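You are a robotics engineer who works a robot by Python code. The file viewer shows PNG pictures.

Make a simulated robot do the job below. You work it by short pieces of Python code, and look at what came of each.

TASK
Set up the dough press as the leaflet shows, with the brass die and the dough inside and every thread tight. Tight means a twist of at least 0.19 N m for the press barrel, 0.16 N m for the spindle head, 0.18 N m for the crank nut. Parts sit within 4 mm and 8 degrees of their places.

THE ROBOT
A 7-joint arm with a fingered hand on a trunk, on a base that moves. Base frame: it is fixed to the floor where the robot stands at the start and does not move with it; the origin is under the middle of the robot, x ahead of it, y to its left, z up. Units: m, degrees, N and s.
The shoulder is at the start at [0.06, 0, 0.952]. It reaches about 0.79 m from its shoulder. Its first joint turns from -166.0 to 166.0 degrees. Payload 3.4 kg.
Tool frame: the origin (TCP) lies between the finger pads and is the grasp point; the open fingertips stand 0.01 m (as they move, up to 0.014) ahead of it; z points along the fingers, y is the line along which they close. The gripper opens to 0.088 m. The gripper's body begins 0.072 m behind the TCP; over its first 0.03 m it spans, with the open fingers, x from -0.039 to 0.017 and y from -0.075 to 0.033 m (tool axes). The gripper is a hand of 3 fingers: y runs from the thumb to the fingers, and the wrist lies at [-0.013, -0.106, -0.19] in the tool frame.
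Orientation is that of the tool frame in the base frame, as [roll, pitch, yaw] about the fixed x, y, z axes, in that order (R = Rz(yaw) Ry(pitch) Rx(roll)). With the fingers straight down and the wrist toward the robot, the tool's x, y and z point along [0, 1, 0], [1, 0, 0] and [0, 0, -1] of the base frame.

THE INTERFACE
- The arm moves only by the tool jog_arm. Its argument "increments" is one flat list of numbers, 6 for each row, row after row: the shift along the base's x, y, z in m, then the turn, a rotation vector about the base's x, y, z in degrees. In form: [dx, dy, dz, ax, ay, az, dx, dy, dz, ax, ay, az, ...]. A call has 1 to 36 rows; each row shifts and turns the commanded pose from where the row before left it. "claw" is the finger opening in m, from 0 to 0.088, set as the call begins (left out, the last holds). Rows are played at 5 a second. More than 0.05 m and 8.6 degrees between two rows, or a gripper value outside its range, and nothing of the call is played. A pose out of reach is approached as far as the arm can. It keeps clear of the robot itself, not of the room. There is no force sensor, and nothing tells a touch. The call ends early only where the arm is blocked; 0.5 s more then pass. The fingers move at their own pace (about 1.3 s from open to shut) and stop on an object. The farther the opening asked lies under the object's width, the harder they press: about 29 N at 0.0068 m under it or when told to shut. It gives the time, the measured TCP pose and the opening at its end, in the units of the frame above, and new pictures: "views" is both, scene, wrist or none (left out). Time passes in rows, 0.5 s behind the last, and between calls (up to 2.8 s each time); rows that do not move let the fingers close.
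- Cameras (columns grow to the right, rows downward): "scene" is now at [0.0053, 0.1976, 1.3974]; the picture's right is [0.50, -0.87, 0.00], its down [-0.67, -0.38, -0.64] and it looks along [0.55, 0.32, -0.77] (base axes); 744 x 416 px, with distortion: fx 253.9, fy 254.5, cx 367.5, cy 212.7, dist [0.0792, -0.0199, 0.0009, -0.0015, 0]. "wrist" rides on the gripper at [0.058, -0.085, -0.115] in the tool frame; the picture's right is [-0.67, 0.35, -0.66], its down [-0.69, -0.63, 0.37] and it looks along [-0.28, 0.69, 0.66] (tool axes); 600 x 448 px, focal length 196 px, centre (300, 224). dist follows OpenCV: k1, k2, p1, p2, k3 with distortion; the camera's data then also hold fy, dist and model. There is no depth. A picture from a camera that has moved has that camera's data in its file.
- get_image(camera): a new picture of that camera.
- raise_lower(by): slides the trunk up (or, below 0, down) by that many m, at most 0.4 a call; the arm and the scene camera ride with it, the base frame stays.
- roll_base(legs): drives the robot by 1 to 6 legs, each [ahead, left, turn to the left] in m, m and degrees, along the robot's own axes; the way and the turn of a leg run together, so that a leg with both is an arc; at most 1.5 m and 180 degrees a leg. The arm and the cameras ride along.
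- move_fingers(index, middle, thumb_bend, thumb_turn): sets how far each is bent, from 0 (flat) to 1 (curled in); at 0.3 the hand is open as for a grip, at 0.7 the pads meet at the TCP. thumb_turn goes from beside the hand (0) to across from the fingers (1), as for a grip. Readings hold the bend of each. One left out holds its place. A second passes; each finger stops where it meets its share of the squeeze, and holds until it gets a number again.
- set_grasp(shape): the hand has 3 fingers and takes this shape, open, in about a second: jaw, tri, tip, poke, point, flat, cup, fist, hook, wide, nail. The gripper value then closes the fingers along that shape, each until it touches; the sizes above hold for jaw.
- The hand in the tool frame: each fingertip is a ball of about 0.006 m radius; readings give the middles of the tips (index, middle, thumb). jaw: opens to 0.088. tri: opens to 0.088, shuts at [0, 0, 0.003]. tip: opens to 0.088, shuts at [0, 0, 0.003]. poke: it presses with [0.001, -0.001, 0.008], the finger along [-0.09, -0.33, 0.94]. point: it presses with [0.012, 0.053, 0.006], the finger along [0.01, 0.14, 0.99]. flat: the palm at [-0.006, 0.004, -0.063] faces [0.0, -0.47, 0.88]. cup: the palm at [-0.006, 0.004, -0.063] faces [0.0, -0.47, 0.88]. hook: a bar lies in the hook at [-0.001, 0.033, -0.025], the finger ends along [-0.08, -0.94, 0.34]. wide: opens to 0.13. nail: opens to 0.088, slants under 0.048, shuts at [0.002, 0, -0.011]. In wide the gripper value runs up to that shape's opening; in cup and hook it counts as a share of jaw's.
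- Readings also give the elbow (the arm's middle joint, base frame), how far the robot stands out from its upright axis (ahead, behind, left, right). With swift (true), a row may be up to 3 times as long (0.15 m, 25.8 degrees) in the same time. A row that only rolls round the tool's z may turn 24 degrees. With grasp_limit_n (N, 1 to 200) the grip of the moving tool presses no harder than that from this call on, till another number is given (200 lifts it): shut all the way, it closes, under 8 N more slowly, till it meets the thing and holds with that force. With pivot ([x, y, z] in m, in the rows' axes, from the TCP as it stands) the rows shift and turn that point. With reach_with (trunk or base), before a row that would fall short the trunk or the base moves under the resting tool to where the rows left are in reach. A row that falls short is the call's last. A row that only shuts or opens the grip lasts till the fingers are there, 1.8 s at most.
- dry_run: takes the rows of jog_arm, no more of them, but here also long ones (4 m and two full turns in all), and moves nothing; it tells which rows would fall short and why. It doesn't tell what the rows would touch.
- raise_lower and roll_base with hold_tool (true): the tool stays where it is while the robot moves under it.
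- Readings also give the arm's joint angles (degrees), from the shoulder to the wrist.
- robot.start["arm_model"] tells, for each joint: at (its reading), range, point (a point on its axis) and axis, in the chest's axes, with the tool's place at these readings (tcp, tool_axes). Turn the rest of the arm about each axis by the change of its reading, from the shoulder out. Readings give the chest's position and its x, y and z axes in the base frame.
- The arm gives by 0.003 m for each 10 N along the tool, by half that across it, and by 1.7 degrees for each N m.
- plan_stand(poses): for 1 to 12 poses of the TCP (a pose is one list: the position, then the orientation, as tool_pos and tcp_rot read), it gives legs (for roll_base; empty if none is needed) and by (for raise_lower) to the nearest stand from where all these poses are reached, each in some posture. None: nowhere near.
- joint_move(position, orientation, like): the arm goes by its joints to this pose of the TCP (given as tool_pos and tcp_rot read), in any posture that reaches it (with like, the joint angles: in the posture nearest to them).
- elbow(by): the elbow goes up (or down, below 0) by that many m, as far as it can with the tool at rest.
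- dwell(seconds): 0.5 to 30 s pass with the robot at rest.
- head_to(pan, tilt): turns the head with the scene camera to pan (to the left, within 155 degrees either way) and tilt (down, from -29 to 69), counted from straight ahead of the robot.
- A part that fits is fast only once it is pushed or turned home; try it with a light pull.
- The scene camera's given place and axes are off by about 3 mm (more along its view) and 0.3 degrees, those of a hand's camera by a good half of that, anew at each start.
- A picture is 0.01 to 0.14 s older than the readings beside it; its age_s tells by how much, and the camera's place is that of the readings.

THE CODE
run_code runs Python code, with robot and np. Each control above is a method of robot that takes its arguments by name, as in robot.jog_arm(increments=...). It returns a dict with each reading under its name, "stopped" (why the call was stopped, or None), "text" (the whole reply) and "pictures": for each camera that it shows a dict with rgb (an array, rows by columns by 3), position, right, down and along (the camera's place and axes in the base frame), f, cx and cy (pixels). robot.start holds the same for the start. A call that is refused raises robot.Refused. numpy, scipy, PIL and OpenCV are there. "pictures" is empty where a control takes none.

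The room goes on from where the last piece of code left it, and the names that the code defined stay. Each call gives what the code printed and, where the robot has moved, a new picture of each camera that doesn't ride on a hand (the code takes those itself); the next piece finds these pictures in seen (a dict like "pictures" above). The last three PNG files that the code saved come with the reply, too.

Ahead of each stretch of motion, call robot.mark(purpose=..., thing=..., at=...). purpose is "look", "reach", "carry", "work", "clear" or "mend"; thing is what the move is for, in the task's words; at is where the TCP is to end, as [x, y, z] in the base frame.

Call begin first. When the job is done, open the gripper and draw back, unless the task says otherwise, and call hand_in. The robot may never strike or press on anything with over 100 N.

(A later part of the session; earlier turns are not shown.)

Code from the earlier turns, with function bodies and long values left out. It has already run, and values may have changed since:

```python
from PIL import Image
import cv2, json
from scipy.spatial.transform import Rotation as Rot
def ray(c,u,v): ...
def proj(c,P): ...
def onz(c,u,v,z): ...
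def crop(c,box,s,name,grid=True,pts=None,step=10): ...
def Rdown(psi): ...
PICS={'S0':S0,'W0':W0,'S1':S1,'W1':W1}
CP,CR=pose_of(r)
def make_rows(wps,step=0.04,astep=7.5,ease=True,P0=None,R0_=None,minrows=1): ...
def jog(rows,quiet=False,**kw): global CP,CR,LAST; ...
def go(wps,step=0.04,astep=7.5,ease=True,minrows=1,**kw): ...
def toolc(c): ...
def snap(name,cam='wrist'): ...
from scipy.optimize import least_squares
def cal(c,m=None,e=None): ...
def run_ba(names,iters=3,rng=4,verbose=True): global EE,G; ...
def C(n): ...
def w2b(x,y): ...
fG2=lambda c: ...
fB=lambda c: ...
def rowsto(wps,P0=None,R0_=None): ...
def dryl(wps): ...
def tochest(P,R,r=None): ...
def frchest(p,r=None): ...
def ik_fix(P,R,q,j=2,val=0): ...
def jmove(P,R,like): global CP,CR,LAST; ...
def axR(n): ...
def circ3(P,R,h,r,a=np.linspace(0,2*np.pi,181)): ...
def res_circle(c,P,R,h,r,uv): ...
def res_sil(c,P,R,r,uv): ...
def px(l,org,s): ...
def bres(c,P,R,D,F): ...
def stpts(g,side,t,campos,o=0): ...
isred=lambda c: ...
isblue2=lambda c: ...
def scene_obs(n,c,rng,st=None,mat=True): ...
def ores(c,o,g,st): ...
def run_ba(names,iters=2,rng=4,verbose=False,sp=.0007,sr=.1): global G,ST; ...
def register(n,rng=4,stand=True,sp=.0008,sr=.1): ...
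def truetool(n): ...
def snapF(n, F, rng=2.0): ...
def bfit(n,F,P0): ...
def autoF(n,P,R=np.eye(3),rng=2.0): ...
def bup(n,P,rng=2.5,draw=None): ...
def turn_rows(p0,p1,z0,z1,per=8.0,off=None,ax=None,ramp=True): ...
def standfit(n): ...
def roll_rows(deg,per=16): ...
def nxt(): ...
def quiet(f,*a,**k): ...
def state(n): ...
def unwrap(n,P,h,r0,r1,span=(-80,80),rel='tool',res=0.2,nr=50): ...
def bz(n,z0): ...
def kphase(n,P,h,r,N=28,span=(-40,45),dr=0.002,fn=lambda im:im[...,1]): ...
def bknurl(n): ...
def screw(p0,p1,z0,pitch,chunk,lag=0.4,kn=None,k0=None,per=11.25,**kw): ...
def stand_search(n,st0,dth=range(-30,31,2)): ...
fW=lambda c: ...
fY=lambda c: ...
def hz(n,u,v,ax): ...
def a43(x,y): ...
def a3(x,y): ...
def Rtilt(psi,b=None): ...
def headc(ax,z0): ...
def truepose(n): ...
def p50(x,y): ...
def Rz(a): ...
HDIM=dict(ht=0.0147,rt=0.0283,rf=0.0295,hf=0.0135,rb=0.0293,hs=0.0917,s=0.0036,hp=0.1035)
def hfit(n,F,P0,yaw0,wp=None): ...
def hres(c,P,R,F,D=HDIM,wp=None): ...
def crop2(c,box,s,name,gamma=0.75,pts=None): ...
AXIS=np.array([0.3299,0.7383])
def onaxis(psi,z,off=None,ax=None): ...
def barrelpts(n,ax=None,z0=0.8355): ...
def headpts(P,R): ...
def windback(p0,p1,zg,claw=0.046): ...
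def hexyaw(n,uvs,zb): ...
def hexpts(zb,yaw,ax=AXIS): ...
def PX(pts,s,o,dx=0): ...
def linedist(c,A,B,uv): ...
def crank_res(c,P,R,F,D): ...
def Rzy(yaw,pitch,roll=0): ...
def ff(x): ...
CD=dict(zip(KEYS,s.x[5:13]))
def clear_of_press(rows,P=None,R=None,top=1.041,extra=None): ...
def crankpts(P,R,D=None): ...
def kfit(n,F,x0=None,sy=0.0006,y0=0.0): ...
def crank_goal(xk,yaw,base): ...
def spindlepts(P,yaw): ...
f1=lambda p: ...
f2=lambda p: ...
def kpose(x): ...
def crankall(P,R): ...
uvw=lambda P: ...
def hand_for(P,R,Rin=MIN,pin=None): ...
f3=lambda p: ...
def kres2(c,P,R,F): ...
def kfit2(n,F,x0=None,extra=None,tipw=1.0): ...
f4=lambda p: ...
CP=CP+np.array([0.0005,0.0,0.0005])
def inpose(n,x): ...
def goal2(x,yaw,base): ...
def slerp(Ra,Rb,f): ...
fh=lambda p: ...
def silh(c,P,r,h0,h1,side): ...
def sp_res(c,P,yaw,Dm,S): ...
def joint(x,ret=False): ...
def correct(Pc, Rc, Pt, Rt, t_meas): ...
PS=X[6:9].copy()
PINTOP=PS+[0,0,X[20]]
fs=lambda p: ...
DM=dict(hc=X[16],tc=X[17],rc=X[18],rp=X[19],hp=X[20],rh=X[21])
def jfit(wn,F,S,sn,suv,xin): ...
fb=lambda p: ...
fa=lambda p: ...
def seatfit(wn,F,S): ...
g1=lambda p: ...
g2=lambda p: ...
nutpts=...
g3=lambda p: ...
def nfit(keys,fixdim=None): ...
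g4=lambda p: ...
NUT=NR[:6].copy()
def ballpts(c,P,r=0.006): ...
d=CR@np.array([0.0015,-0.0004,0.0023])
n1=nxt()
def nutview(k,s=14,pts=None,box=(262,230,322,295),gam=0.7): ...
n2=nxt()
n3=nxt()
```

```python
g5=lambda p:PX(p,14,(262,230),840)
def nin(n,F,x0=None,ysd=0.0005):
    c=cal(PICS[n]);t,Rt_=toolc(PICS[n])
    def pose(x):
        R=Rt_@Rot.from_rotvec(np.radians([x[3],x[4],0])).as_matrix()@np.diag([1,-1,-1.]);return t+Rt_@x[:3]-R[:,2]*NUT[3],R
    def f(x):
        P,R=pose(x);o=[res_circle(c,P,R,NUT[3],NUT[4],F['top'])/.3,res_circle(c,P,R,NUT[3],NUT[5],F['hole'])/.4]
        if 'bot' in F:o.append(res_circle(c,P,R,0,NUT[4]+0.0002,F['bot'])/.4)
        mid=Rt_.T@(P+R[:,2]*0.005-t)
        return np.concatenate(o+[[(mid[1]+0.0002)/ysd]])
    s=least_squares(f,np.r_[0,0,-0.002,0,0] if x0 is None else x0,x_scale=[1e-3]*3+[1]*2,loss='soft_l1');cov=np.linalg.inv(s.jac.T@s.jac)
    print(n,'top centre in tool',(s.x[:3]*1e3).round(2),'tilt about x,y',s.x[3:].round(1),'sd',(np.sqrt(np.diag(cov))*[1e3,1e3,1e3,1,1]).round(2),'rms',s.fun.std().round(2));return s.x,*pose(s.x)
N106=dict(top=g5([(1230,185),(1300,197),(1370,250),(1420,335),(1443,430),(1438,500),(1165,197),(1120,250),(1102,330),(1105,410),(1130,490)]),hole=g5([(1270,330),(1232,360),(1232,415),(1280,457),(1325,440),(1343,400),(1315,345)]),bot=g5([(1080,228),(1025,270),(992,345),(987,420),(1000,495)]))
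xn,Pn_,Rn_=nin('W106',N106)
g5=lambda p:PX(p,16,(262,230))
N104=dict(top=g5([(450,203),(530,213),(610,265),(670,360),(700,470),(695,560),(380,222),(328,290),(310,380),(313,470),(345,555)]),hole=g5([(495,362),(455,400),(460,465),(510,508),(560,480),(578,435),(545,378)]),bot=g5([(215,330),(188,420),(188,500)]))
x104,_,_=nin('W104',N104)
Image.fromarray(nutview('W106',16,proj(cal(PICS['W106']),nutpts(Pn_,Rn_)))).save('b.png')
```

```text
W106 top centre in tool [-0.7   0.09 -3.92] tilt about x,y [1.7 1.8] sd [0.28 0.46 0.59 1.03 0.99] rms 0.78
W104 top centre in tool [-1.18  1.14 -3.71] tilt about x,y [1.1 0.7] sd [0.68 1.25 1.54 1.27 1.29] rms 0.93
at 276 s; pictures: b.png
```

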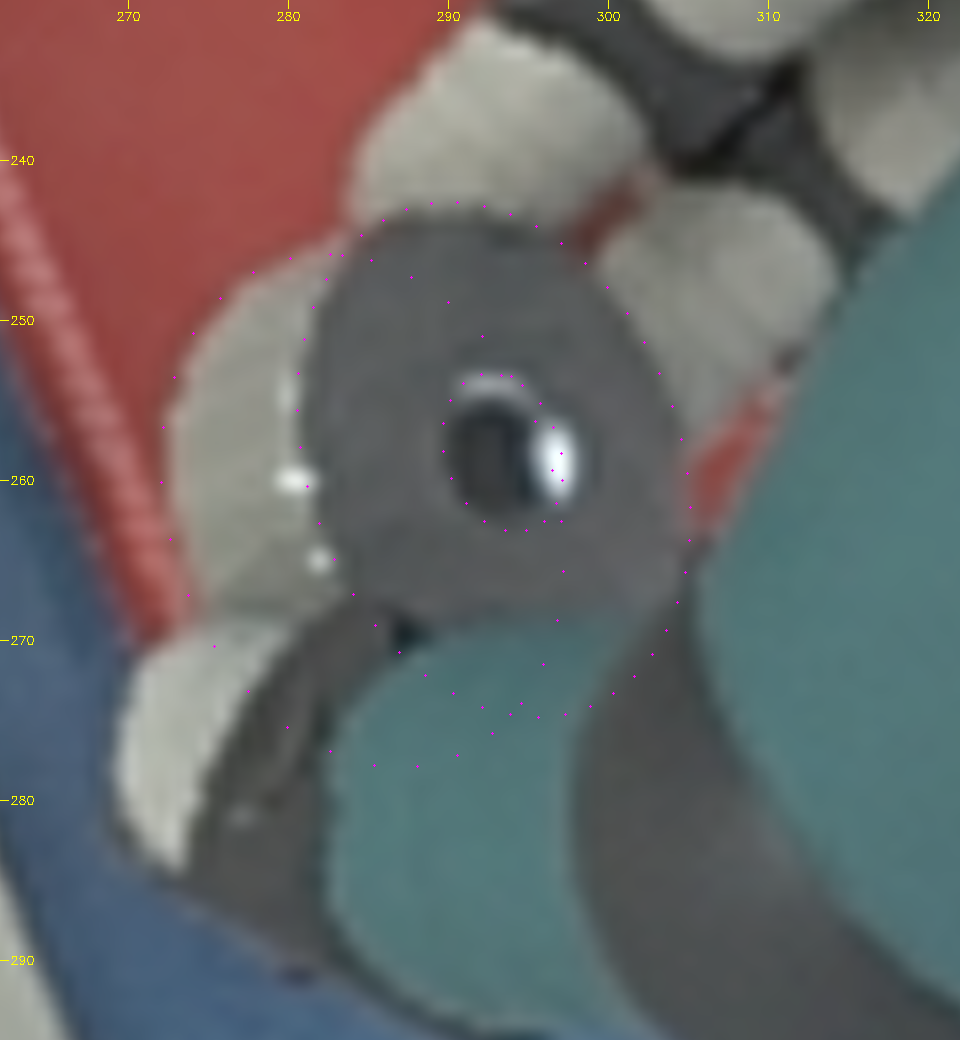

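```python
CP=CP+np.array([0.0013,0.0015,0.0005])
PSI1=188;R1=Rdown(PSI1);NOFF=np.array([-0.0007,0.0,0.0095])
Ph=PINTOP+[0,0,0.021]-R1@NOFF;print(Ph)
wps=[(np.array([0.398,0.652,1.03]),Rdown(166)),(np.array([0.352,0.706,1.078]),Rdown(183)),(Ph,R1)]
rows=make_rows(wps,step=0.02,astep=5);print(len(rows),clear_of_press(rows))
t=robot.dry_run(increments=[float(x) for x in rows.ravel()])['text'];print(t[:200])
if t.startswith('every row'):
    robot.mark(purpose="carry",thing="crank nut",at=[float(Ph[0]),float(Ph[1]),1.047])
    jog(rows)
    n=nxt();snap(n);register(n);t,Rt_=truepose(n);print(t-CP,n)
    KP=PS+[0,0,DM['hc']]
    pts=np.vstack([circ3(PS,np.eye(3),DM['hp'],0.0028)[::8],circ3(KP,np.eye(3),CD['h'],CD['r'])[::4],hexpts(PS[2],-15,PS[:2])])
    Image.fromarray(nutview(n,12,proj(C(n),pts),box=(205,230,325,305),gam=0.8)).save('b.png')
    Image.fromarray(PICS[n]['rgb']).resize((1200,896),Image.BICUBIC).save('w2.png')
    snap('S_i','scene');register('S_i');crop(PICS['S_i'],(436,180,496,250),15,'s.png')
```

```text
[0.3298 0.7376 1.0709]
15 [(72, 4), (65, 4), (61, 4), (62, 4), (64, 1), (63, 4), (57, 4), (53, 4), (45, 4), (37, 1), (29, 1), (30, 1), (29, 1), (27, 1), (28, 2)]
every row is in reach
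fingertips at the last pose, as now bent (base frame): [[0.313, 0.729, 1.068], [0.311, 0.743, 1.068], [0.346, 0.739, 1.069]]
t 280.0 pos [0.328  0.7352 1.0711] psi -172.0 rot [-179.8, -0.3, -82.0] w 0.0186 stop None 
   err mm [-1.8 -2.4  0.2] rot err [-0.27 -0.24  0.  ] q [1.4, 57.1, 54.2, 45.1, -13.2, 115.1, -123.7] 
   tips [[0.0046, 0.0158, 0.004], [-0.0093, 0.0159, 0.0038], [0.0002, -0.0185, 0.0021]] bend [0.6, 0.6, 0.61, 1.0]
W107 rest pose [0.3296 0.7361 1.0714] psi -172.14 err mm [-0.2 -1.5  0.5] rot err [-0.16 -0.44 -0.14]
reg W107 [-0.5   0.8   1.66] [-0.11 -0.01  0.09] [(5, 35, -0.08, 0.35), (1, 33, 0.13, 0.16), (6, 21, -1.11, 1.22), (2, 15, 0.21, 0.07), (8, 35, 0.07, 0.1)]
[-0.0006 -0.0007 -0.0014] W107
reg S_i [0.67 0.38 0.89] [ 0.   -0.   -0.02] [(0, 36, 0.01, 0.08), (5, 16, 0.11, 0.17), (1, 5, 0.04, 0.02), (6, 35, 0.03, 0.12), (2, 13, 0.07, 0.08), (7, 35, -0.27, 0.23), (3, 35, -0.04, 0.17), (8, 35, -0.11, 0.23), (4, 12, 0.0, 0.15)]
at 280 s; pictures: scene, b.png, w2.png, s.png
```

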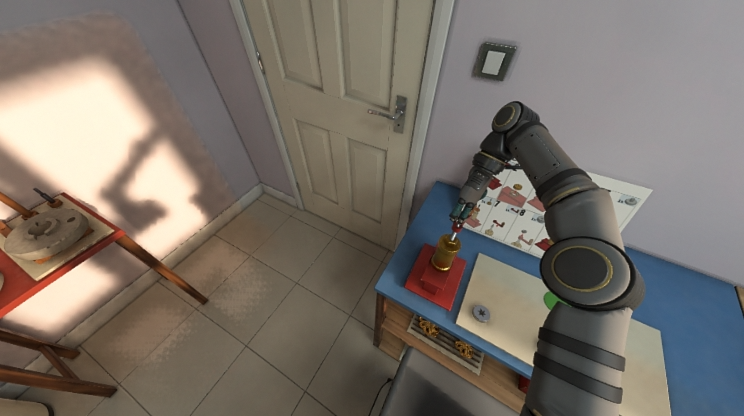

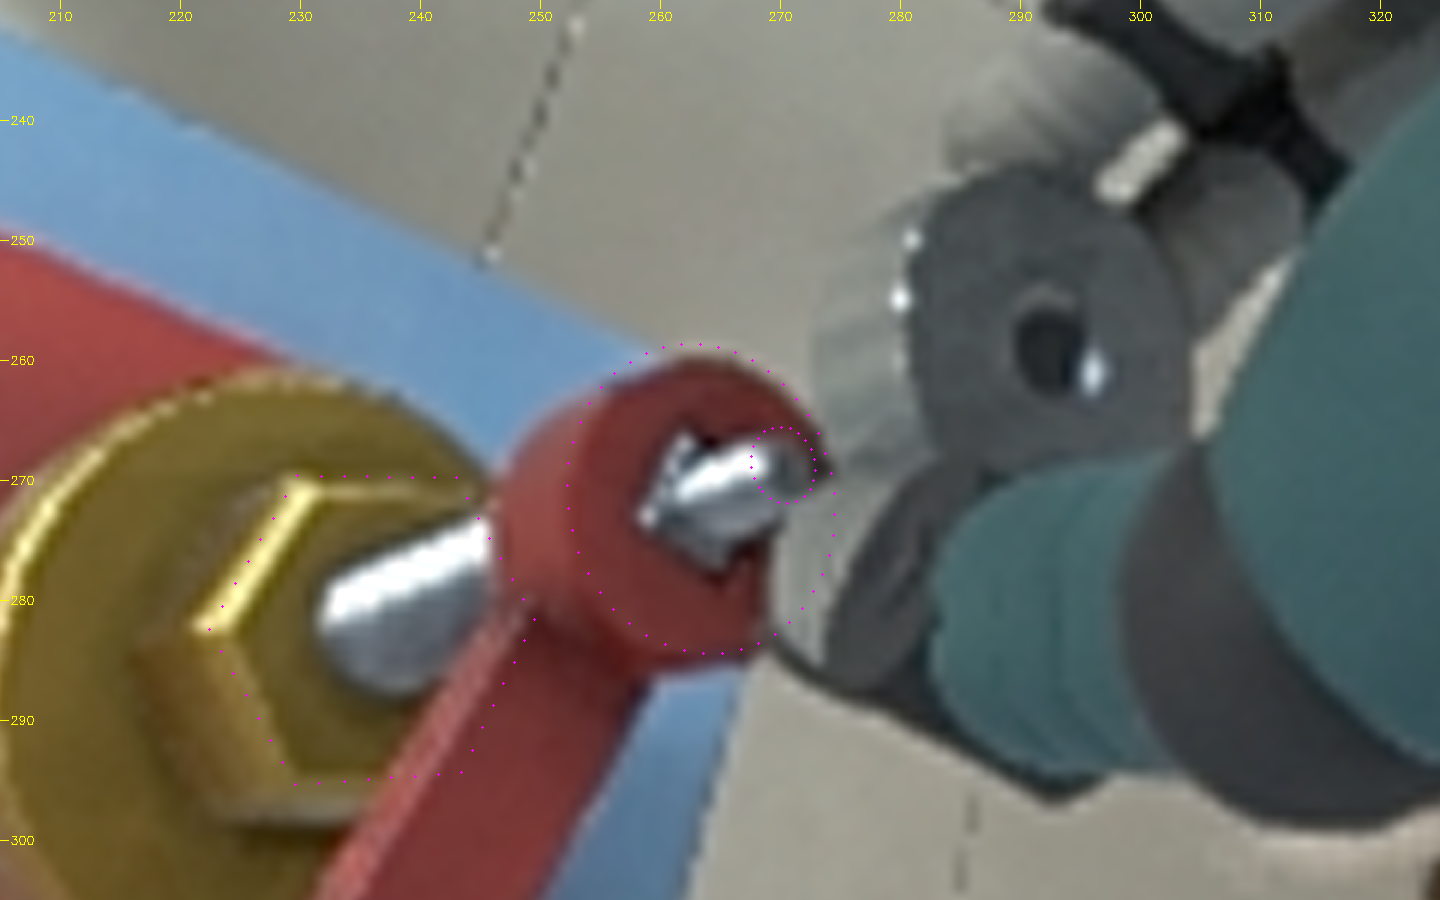

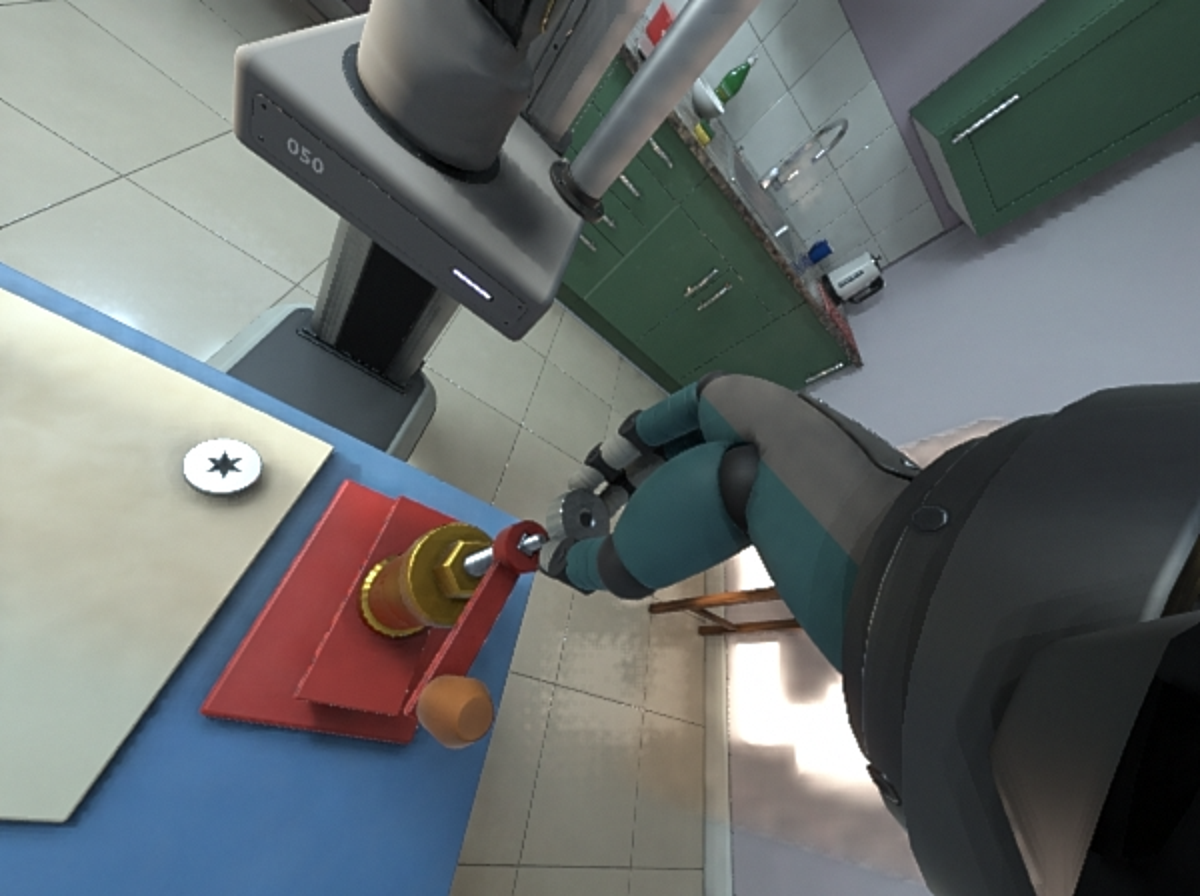

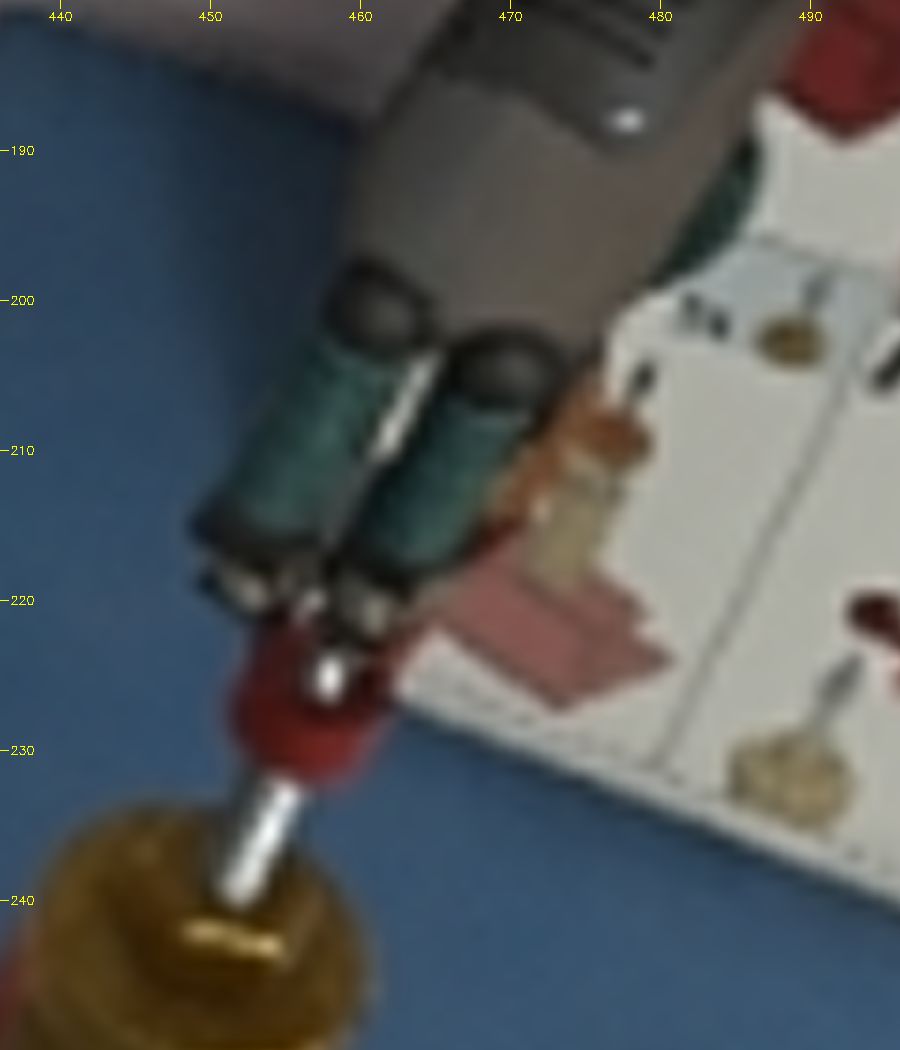

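```python
n=nxt();snap(n);register(n);print(n)
Image.fromarray(nutview(n,20,None,box=(242,238,312,290),gam=0.8)).save('b.png')
Image.fromarray(nutview(n,14,None,box=(172,252,252,326),gam=0.9)).save('a.png')
```

```text
W108 rest pose [0.3296 0.7361 1.0714] psi -172.14 err mm [-0.2 -1.5  0.5] rot err [-0.16 -0.44 -0.14]
reg W108 [-0.5   0.8   1.67] [-0.11 -0.01  0.09] [(5, 35, -0.08, 0.35), (1, 33, 0.14, 0.16), (6, 21, -1.11, 1.21), (2, 15, 0.21, 0.07), (8, 35, 0.07, 0.11)]
W108
at 280 s; pictures: b.png, a.png
```

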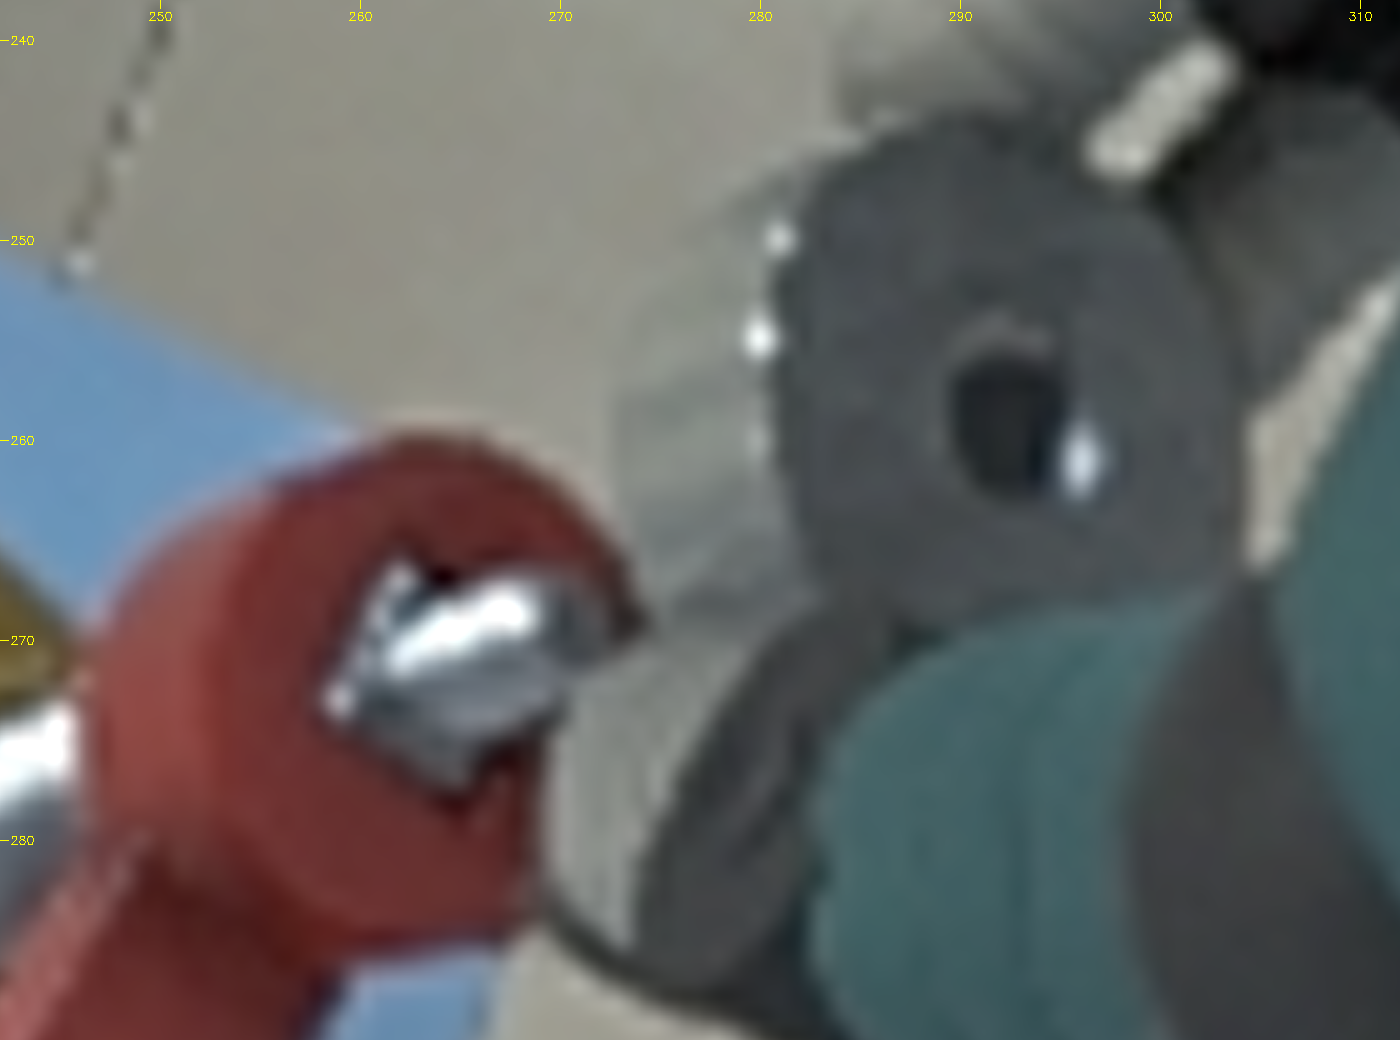

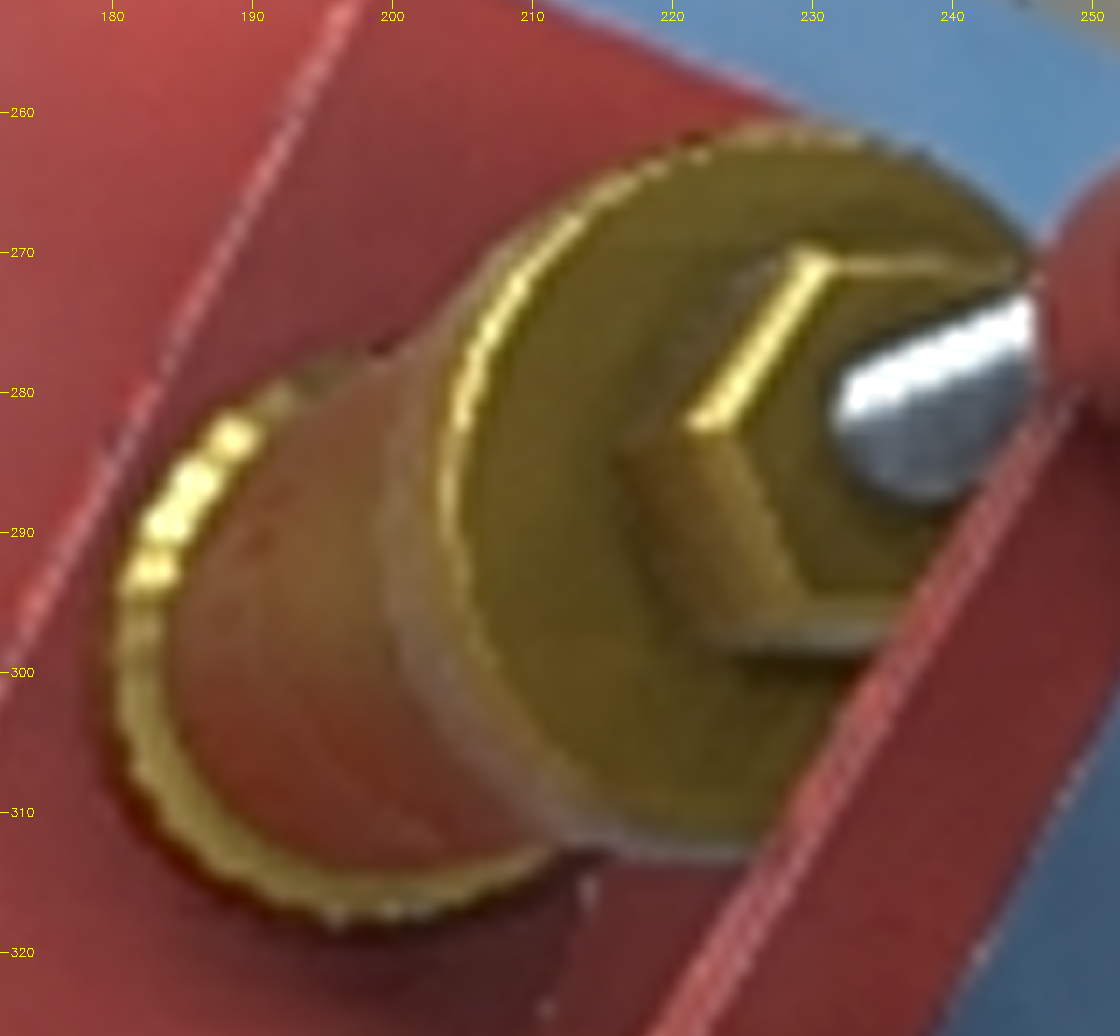

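```python
g6=lambda p:PX(p,20,(242,238));g7=lambda p:PX(p,14,(172,252))
N108=dict(top=g6([(950,113),(1030,120),(1170,225),(1225,330),(1248,450),(1245,530),(865,150),(800,215),(772,300),(772,430),(810,570)]),hole=g6([(995,312),(948,360),(950,440),(1010,502),(1070,490),(1100,440),(1060,335)]),bot=g6([(720,200),(655,275),(615,380),(615,500)]))
xn,Pn_,Rn_=nin('W108',N108,xn)
uvp=g6([(572,622)])[0]
for nm,c,(t,Rt_) in (('raw',cal(PICS['W108']),toolc(PICS['W108'])),('reg',C('W108'),truepose('W108'))):
    p=onz(c,uvp[0],uvp[1],PINTOP[2]);print(nm,'ray@z',p,'in tool',(Rt_.T@(p-t)*1e3).round(2),' model pin in tool',(Rt_.T@(PINTOP-t)*1e3).round(2))
# shape-only route: camera position free, spindle model fixed
HUB=g6([(430,432),(520,468),(600,545),(300,490),(240,570),(220,700),(250,830),(330,915)])
CAPT=g7([(790,135),(680,157),(590,205),(510,305),(460,410),(448,500),(462,620),(510,725),(600,800)])
CAPB=g7([(387,560),(400,660),(450,750),(520,820)])
COL=g7([(230,405),(160,490),(118,620),(125,740),(200,860),(300,912),(420,915),(520,875)])
def shapefit(n,uvp,HUB,CAPT,hexc=None):
    c=cal(PICS[n]);t,Rt_=toolc(PICS[n])
    def f(d):
        P=PS+d;I=np.eye(3)
        o=[(proj(c,(P+[0,0,DM['hp']])[None])[0]-uvp)/0.35,res_circle(c,P,I,DM['hc']+CD['h'],CD['r'],HUB)/0.5,res_circle(c,P-[0,0,0.0008],I,HDIM['ht'],HDIM['rt'],CAPT)/0.5]
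        return np.concatenate(o)
    s=least_squares(f,np.zeros(3),x_scale=1e-3,loss='soft_l1');cov=np.linalg.inv(s.jac.T@s.jac)
    print(n,'shape route: d',(s.x*1e3).round(2),'sd',(np.sqrt(np.diag(cov))*1e3).round(2),'pin in tool',(Rt_.T@(PINTOP+s.x-t)*1e3).round(2),s.fun.round(1))
shapefit('W108',uvp,HUB,CAPT)
t,Rt_=toolc(PICS['W108']);print('nut boss in tool',(Rt_.T@(Pn_-0.003*Rn_[:,2]-t)*1e3).round(2),'nut axis world',Rn_[:,2],'vertical in tool',Rt_.T@[0,0,-1])
```

```text
W108 top centre in tool [-1.96  1.26 -1.44] tilt about x,y [-0.5  2.3] sd [0.68 1.23 1.55 1.46 1.16] rms 0.95
raw ray@z [0.3289 0.7386 1.0404] in tool [-2.67  0.61 30.94]  model pin in tool [-2.23 -0.19 30.95]
reg ray@z [0.3297 0.7388 1.0404] in tool [-1.93 -0.49 29.11]  model pin in tool [-1.46 -0.41 29.11]
W108 shape route: d [ 1.35 -0.06  2.86] sd [0.51 0.28 1.02] pin in tool [-1.98 -1.54 28.1 ] [ 0.4  2.1 -0.1  0.7  0.9  1.1  0.8  0.8 -0.3 -0.1 -0.9 -0.7 -0.8  0.6  0.3  0.5  0.  -1.  -0.4]
nut boss in tool [-1.45  1.38 11.52] nut axis world [-0.0042  0.0429  0.9991] vertical in tool [-0.0038  0.0072  1.    ]
at 280 s; pictures: none, as the robot has not moved
```

```python
d=CR@np.array([-0.0014,-0.00025,0]);d[2]=0
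P0=CP+d;R0=CR.copy();zc=P0[2]-0.0201
robot.mark(purpose="carry",thing="crank nut",at=[float(P0[0]),float(P0[1]),float(zc-0.002)])
jog(rowsto([(P0-[0,0,h],R0) for h in (0.003,0.008,0.013,0.017,0.019,0.0206,0.0221)]))
n=nxt();snap(n);register(n);t,Rt_=truepose(n);print(t-CP,n)
KP=PS+[0,0,DM['hc']]
pts=np.vstack([proj(C(n),np.vstack([circ3(KP,np.eye(3),CD['h'],CD['r'])[::4],circ3(KP,np.eye(3),0,CD['r'])[::4],hexpts(PS[2],-15,PS[:2])])),N108['top'],N108['hole']])
Image.fromarray(nutview(n,14,pts,box=(222,232,322,302),gam=0.8)).save('b.png')
```

```text
t 282.0 pos [0.3282 0.7392 1.048 ] psi -172.0 rot [-179.8, -0.3, -82.0] w 0.0185 stop None 
   err mm [-1.7  0.2 -0.8] rot err [-0.27 -0.24  0.  ] q [2.2, 58.0, 53.6, 48.4, -13.6, 111.6, -124.5] 
   tips [[0.0046, 0.0158, 0.004], [-0.0093, 0.0159, 0.0038], [0.0002, -0.0185, 0.0021]] bend [0.6, 0.6, 0.61, 1.0]
W109 rest pose [0.33   0.7394 1.0477] psi -172.13 err mm [ 0.1  0.4 -1.1] rot err [-0.01 -0.38 -0.13]
reg W109 [ 0.08 -0.23  0.08] [0.  0.  0.1] [(5, 35, 0.0, 0.37), (1, 32, 0.12, 0.12), (6, 12, -0.44, 0.57), (2, 7, 0.31, 0.09), (8, 35, 0.05, 0.13)]
[-0.0001  0.0003 -0.0011] W109
at 282 s; pictures: scene, b.png
```

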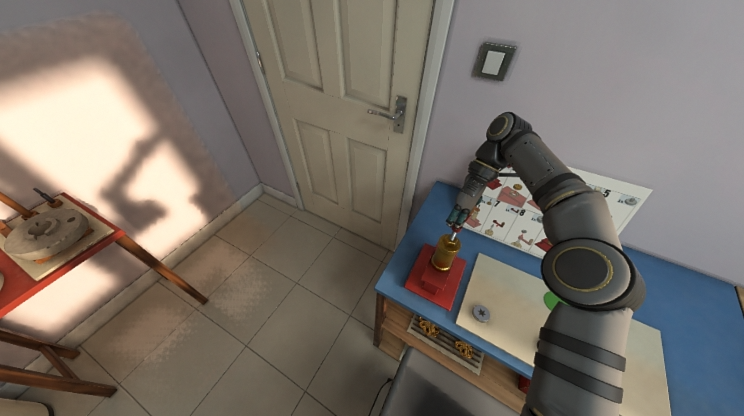

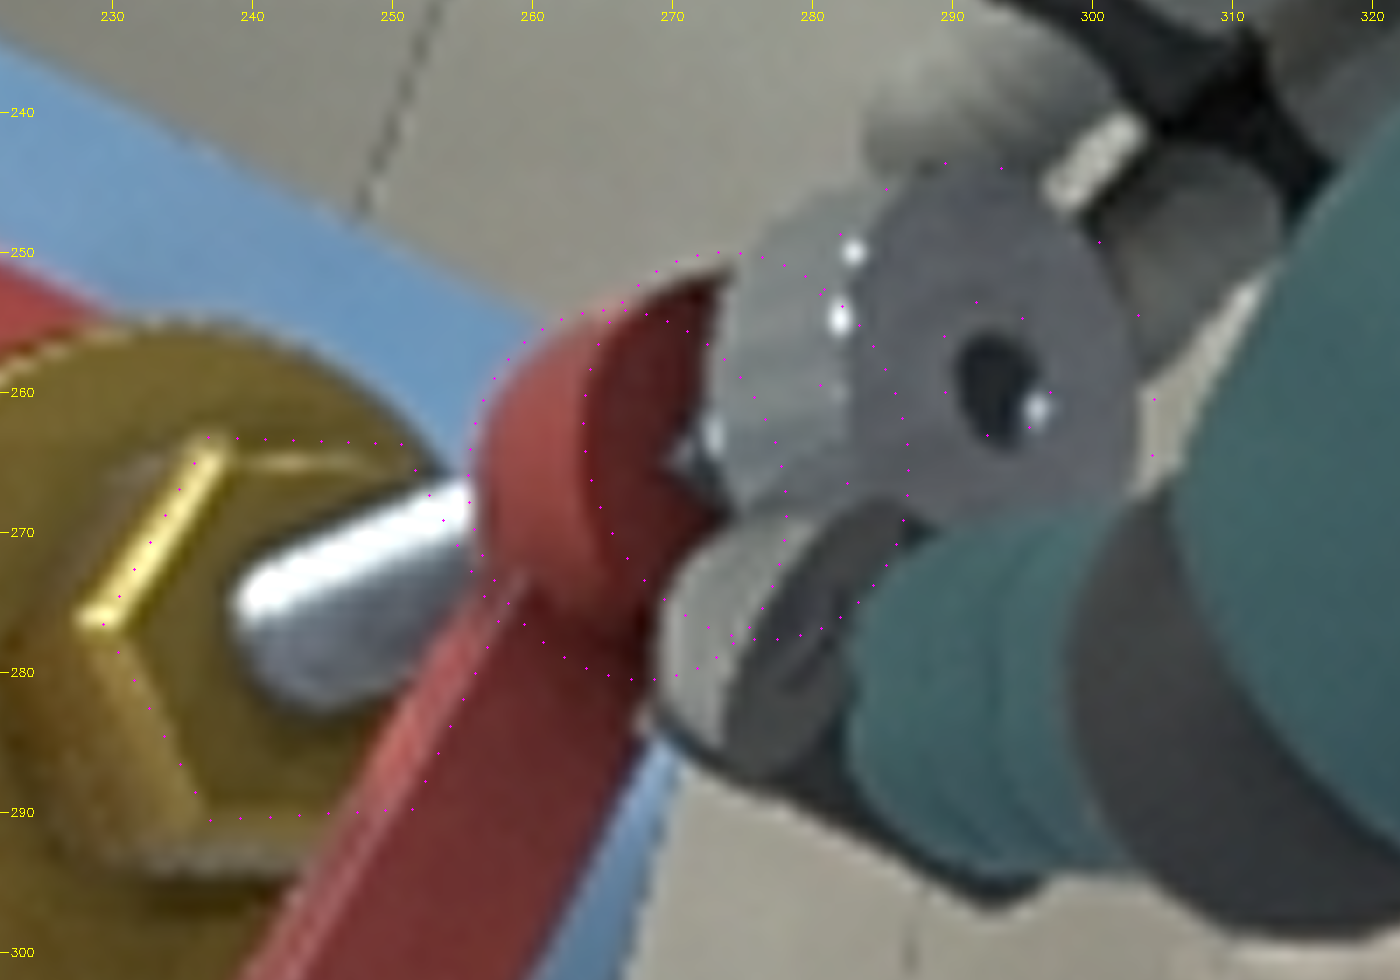

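```python
n=nxt();snap(n);register(n);print(n)
Image.fromarray(nutview(n,20,None,box=(248,236,312,290),gam=0.8)).save('b.png')
Image.fromarray(nutview(n,14,None,box=(180,246,260,320),gam=0.9)).save('a.png')
```

```text
W110 rest pose [0.33   0.7394 1.0477] psi -172.13 err mm [ 0.1  0.4 -1.1] rot err [-0.01 -0.38 -0.13]
reg W110 [ 0.14 -0.34  0.03] [-0.    0.01  0.07] [(5, 35, -0.02, 0.34), (1, 32, 0.1, 0.12), (6, 12, -0.47, 0.57), (2, 17, 0.23, 0.06), (7, 4, 0.45, 0.1), (8, 35, 0.13, 0.16)]
W110
at 282 s; pictures: b.png, a.png
```

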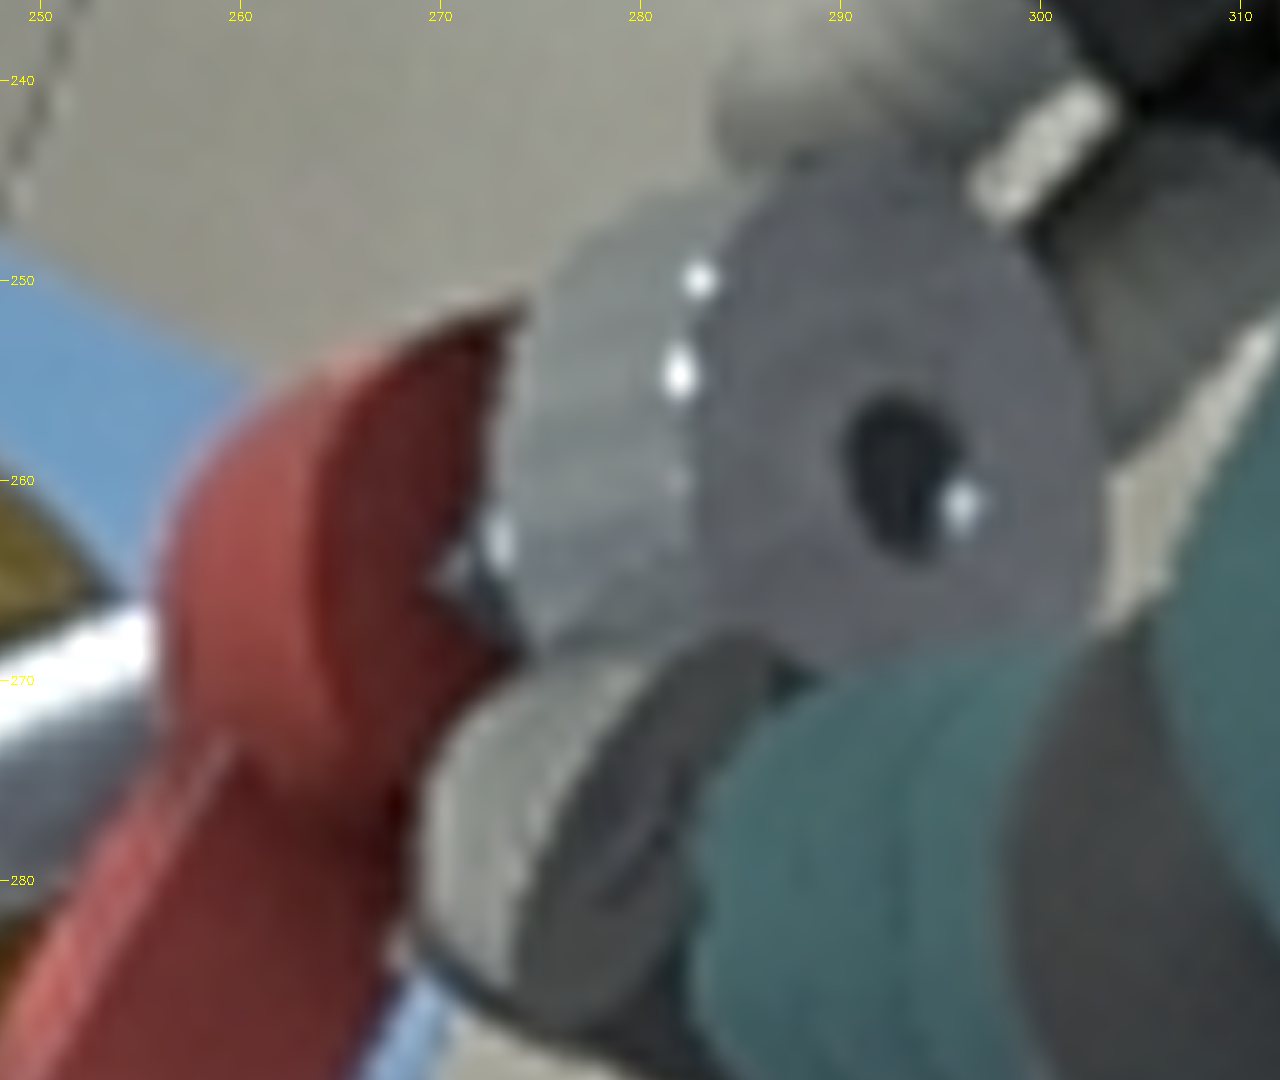

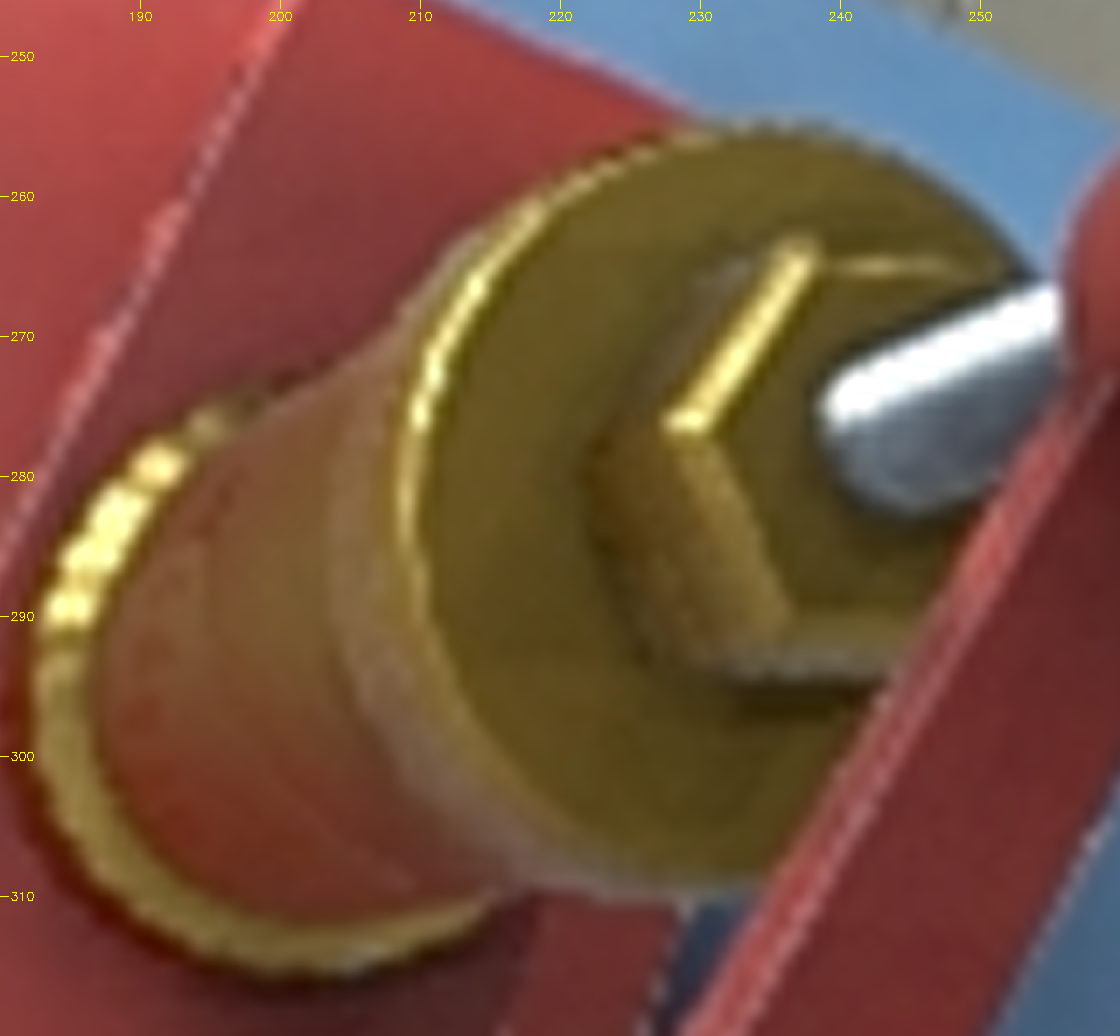

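```python
g6=lambda p:PX(p,20,(248,236));g7=lambda p:PX(p,14,(180,246))
N110=dict(top=g6([(870,152),(930,162),(1035,270),(1085,370),(1110,490),(1100,590),(790,175),(720,270),(690,380),(692,490),(715,610)]),hole=g6([(885,365),(843,420),(845,490),(905,565),(960,545),(980,490),(945,395)]),bot=g6([(640,205),(570,255),(520,330),(492,440),(497,530),(525,620)]))
def nin(n,F,x0=None,y0=-0.0004,ysd=0.0003):
    c=cal(PICS[n]);t,Rt_=toolc(PICS[n])
    def pose(x):
        R=Rt_@Rot.from_rotvec(np.radians([x[3],x[4],0])).as_matrix()@np.diag([1,-1,-1.]);return t+Rt_@x[:3]-R[:,2]*NUT[3],R
    def f(x):
        P,R=pose(x);o=[res_circle(c,P,R,NUT[3],NUT[4]-0.0002,F['top'])/.3,res_circle(c,P,R,NUT[3],NUT[5],F['hole'])/.5]
        if 'bot' in F:o.append(res_circle(c,P,R,0,NUT[4],F['bot'])/.4)
        mid=Rt_.T@(P+R[:,2]*0.004-t)
        return np.concatenate(o+[[(mid[1]-y0)/ysd]])
    s=least_squares(f,np.r_[0,0,-0.002,0,0] if x0 is None else x0,x_scale=[1e-3]*3+[1]*2);cov=np.linalg.inv(s.jac.T@s.jac);P,R=pose(s.x)
    print(n,'top centre in tool',(s.x[:3]*1e3).round(2),'tilt about x,y',s.x[3:].round(1),'sd',(np.sqrt(np.diag(cov))*[1e3,1e3,1e3,1,1]).round(2),'rms',s.fun.std().round(2),'boss',(Rt_.T@(P-0.003*R[:,2]-t)*1e3).round(2));return s.x,P,R
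nin('W104',N104,y0=0.0008);nin('W106',N106);nin('W108',N108);xn,Pn_,Rn_=nin('W110',N110)
def relmove(a,b,feats):
    ca=cal(PICS[a]);cb=cal(PICS[b]);A=cv2.cvtColor(PICS[a]['rgb'],cv2.COLOR_RGB2GRAY).astype(np.float32);B=cv2.cvtColor(PICS[b]['rgb'],cv2.COLOR_RGB2GRAY).astype(np.float32)
    Ps=[];Us=[]
    for (u,v,z,h) in feats:
        gu,gv=np.meshgrid(np.arange(-h,h+1.)+u,np.arange(-h,h+1.)+v)
        if z is None:
            Xw=np.array([(lambda o,d:o+2.0*d/np.linalg.norm(d))(*ray(ca,x,y)) for x,y in zip(gu.ravel(),gv.ravel())])
        else: Xw=np.array([onz(ca,x,y,z) for x,y in zip(gu.ravel(),gv.ravel())])
        q=proj(cb,Xw);T_=cv2.remap(A,gu.astype(np.float32),gv.astype(np.float32),cv2.INTER_CUBIC).ravel();T_=(T_-T_.mean())/T_.std()
        def r(d):
            S=cv2.remap(B,(q[:,0]+d[0]).astype(np.float32)[None],(q[:,1]+d[1]).astype(np.float32)[None],cv2.INTER_CUBIC).ravel();return (S-S.mean())/S.std()-T_
        gs=np.arange(-3,3.01,0.25);E=np.array([[(r((dx,dy))**2).mean() for dx in gs] for dy in gs]);iy,ix=np.unravel_index(E.argmin(),E.shape)
        g2=np.arange(-.25,.26,0.0625);E2=np.array([[(r((gs[ix]+dx,gs[iy]+dy))**2).mean() for dx in g2] for dy in g2]);jy,jx=np.unravel_index(E2.argmin(),E2.shape);d=np.array([gs[ix]+g2[jx],gs[iy]+g2[jy]])
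        k=len(Xw)//2;Ps.append(Xw[k]);Us.append(q[k]+d);print((u,v),d,round(float(E2.min()),2),end='; ')
    Ps=np.array(Ps);Us=np.array(Us)
    f=lambda e:np.r_[((proj(cal(PICS[b],e=e),Ps)-Us)/0.2).ravel(),e[3:]/np.radians(0.15)]
    s=least_squares(f,np.zeros(6),x_scale=1e-3,loss='soft_l1');cov=np.linalg.inv(s.jac.T@s.jac);print('\ne',(s.x[:3]*1e3).round(2),np.degrees(s.x[3:]).round(2),'sd',(np.sqrt(np.diag(cov))[:3]*1e3).round(2),'rms',s.fun.std().round(2));return s.x
feats=[(222.5,282,0.9715,4),(230,270.5,0.9715,4),(233,281,0.975,3),(185,288,0.842,5),(112,232.5,0.782,8),(166,223.5,0.7695,6),(173.5,240,0.770,5),(101,356,0.770,6),(148,349,0.835,5),(228,355,1.058,16),(34,410,0.7695,6),(251,263,1.022,5),(351,143,None,10),(488,61,None,10),(426,140,None,10),(60,88,0.0,8)]
e110=relmove('W108','W110',feats)
p_raw=onz(cal(PICS['W108']),uvp[0],uvp[1],PINTOP[2]);t8,R8=toolc(PICS['W108'])
pin8=t8+R8@np.array([-0.0021,-0.0005,0.0294])
sv=EE['W110'];EE['W110']=e110;t,Rt_=truepose('W110');EE['W110']=sv
print('move',(t-t8)*1e3,'pin top in tool now',(Rt_.T@(pin8-t)*1e3).round(2))
t,Rt_=truepose('W110');print('by registration',(Rt_.T@(PINTOP-t)*1e3).round(2))
Image.fromarray(nutview('W110',20,proj(cal(PICS['W110']),nutpts(Pn_,Rn_)),box=(248,236,312,290),gam=0.8)).save('b.png')
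```

```text
W104 top centre in tool [-0.97  1.   -3.94] tilt about x,y [0.5 0. ] sd [0.19 0.29 0.37 0.96 1.02] rms 0.6 boss [-0.97  0.89  9.03]
W106 top centre in tool [-0.37 -0.3  -4.44] tilt about x,y [1.  1.3] sd [0.18 0.28 0.36 0.89 0.85] rms 0.68 boss [-0.07 -0.53  8.52]
W108 top centre in tool [-1.04 -0.21 -3.32] tilt about x,y [-0.5  2.4] sd [0.18 0.28 0.37 0.95 0.91] rms 0.72 boss [-0.51 -0.1   9.64]
W110 top centre in tool [-1.55 -0.23 -3.27] tilt about x,y [ 0.9 10.9] sd [0.18 0.28 0.37 0.84 0.81] rms 0.48 boss [ 0.91 -0.44  9.46]
(222.5, 282) [-0.6875  1.125 ] 0.04; (230, 270.5) [-0.5625  1.125 ] 0.05; (233, 281) [-0.625   1.0625] 0.02; (185, 288) [0.   0.75] 0.03; (112, 232.5) [0.375 0.875] 0.04; (166, 223.5) [0.25   0.6875] 0.01; (173.5, 240) [0. 1.] 0.05; (101, 356) [0.4375 0.5625] 0.07; (148, 349) [0.     0.4375] 0.26; (228, 355) [-3.25    1.3125] 0.26; (34, 410) [0.9375 0.25  ] 0.02; (251, 263) [0.125 0.875] 0.04; (351, 143) [-0.1875  0.4375] 0.48; (488, 61) [-0.375   0.4375] 0.03; (426, 140) [-0.3125  0.4375] 0.04; (60, 88) [0.8125 0.9375] 0.14; 
e [ 1.27 -1.2  -1.23] [ 0.06 -0.06  0.02] sd [0.16 0.16 0.2 ] rms 1.83
move [  0.0422   2.6967 -21.6725] pin top in tool now [ 0.66 -0.25  7.73]
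by registration [0.93 0.17 7.46]
at 282 s; pictures: b.png
```

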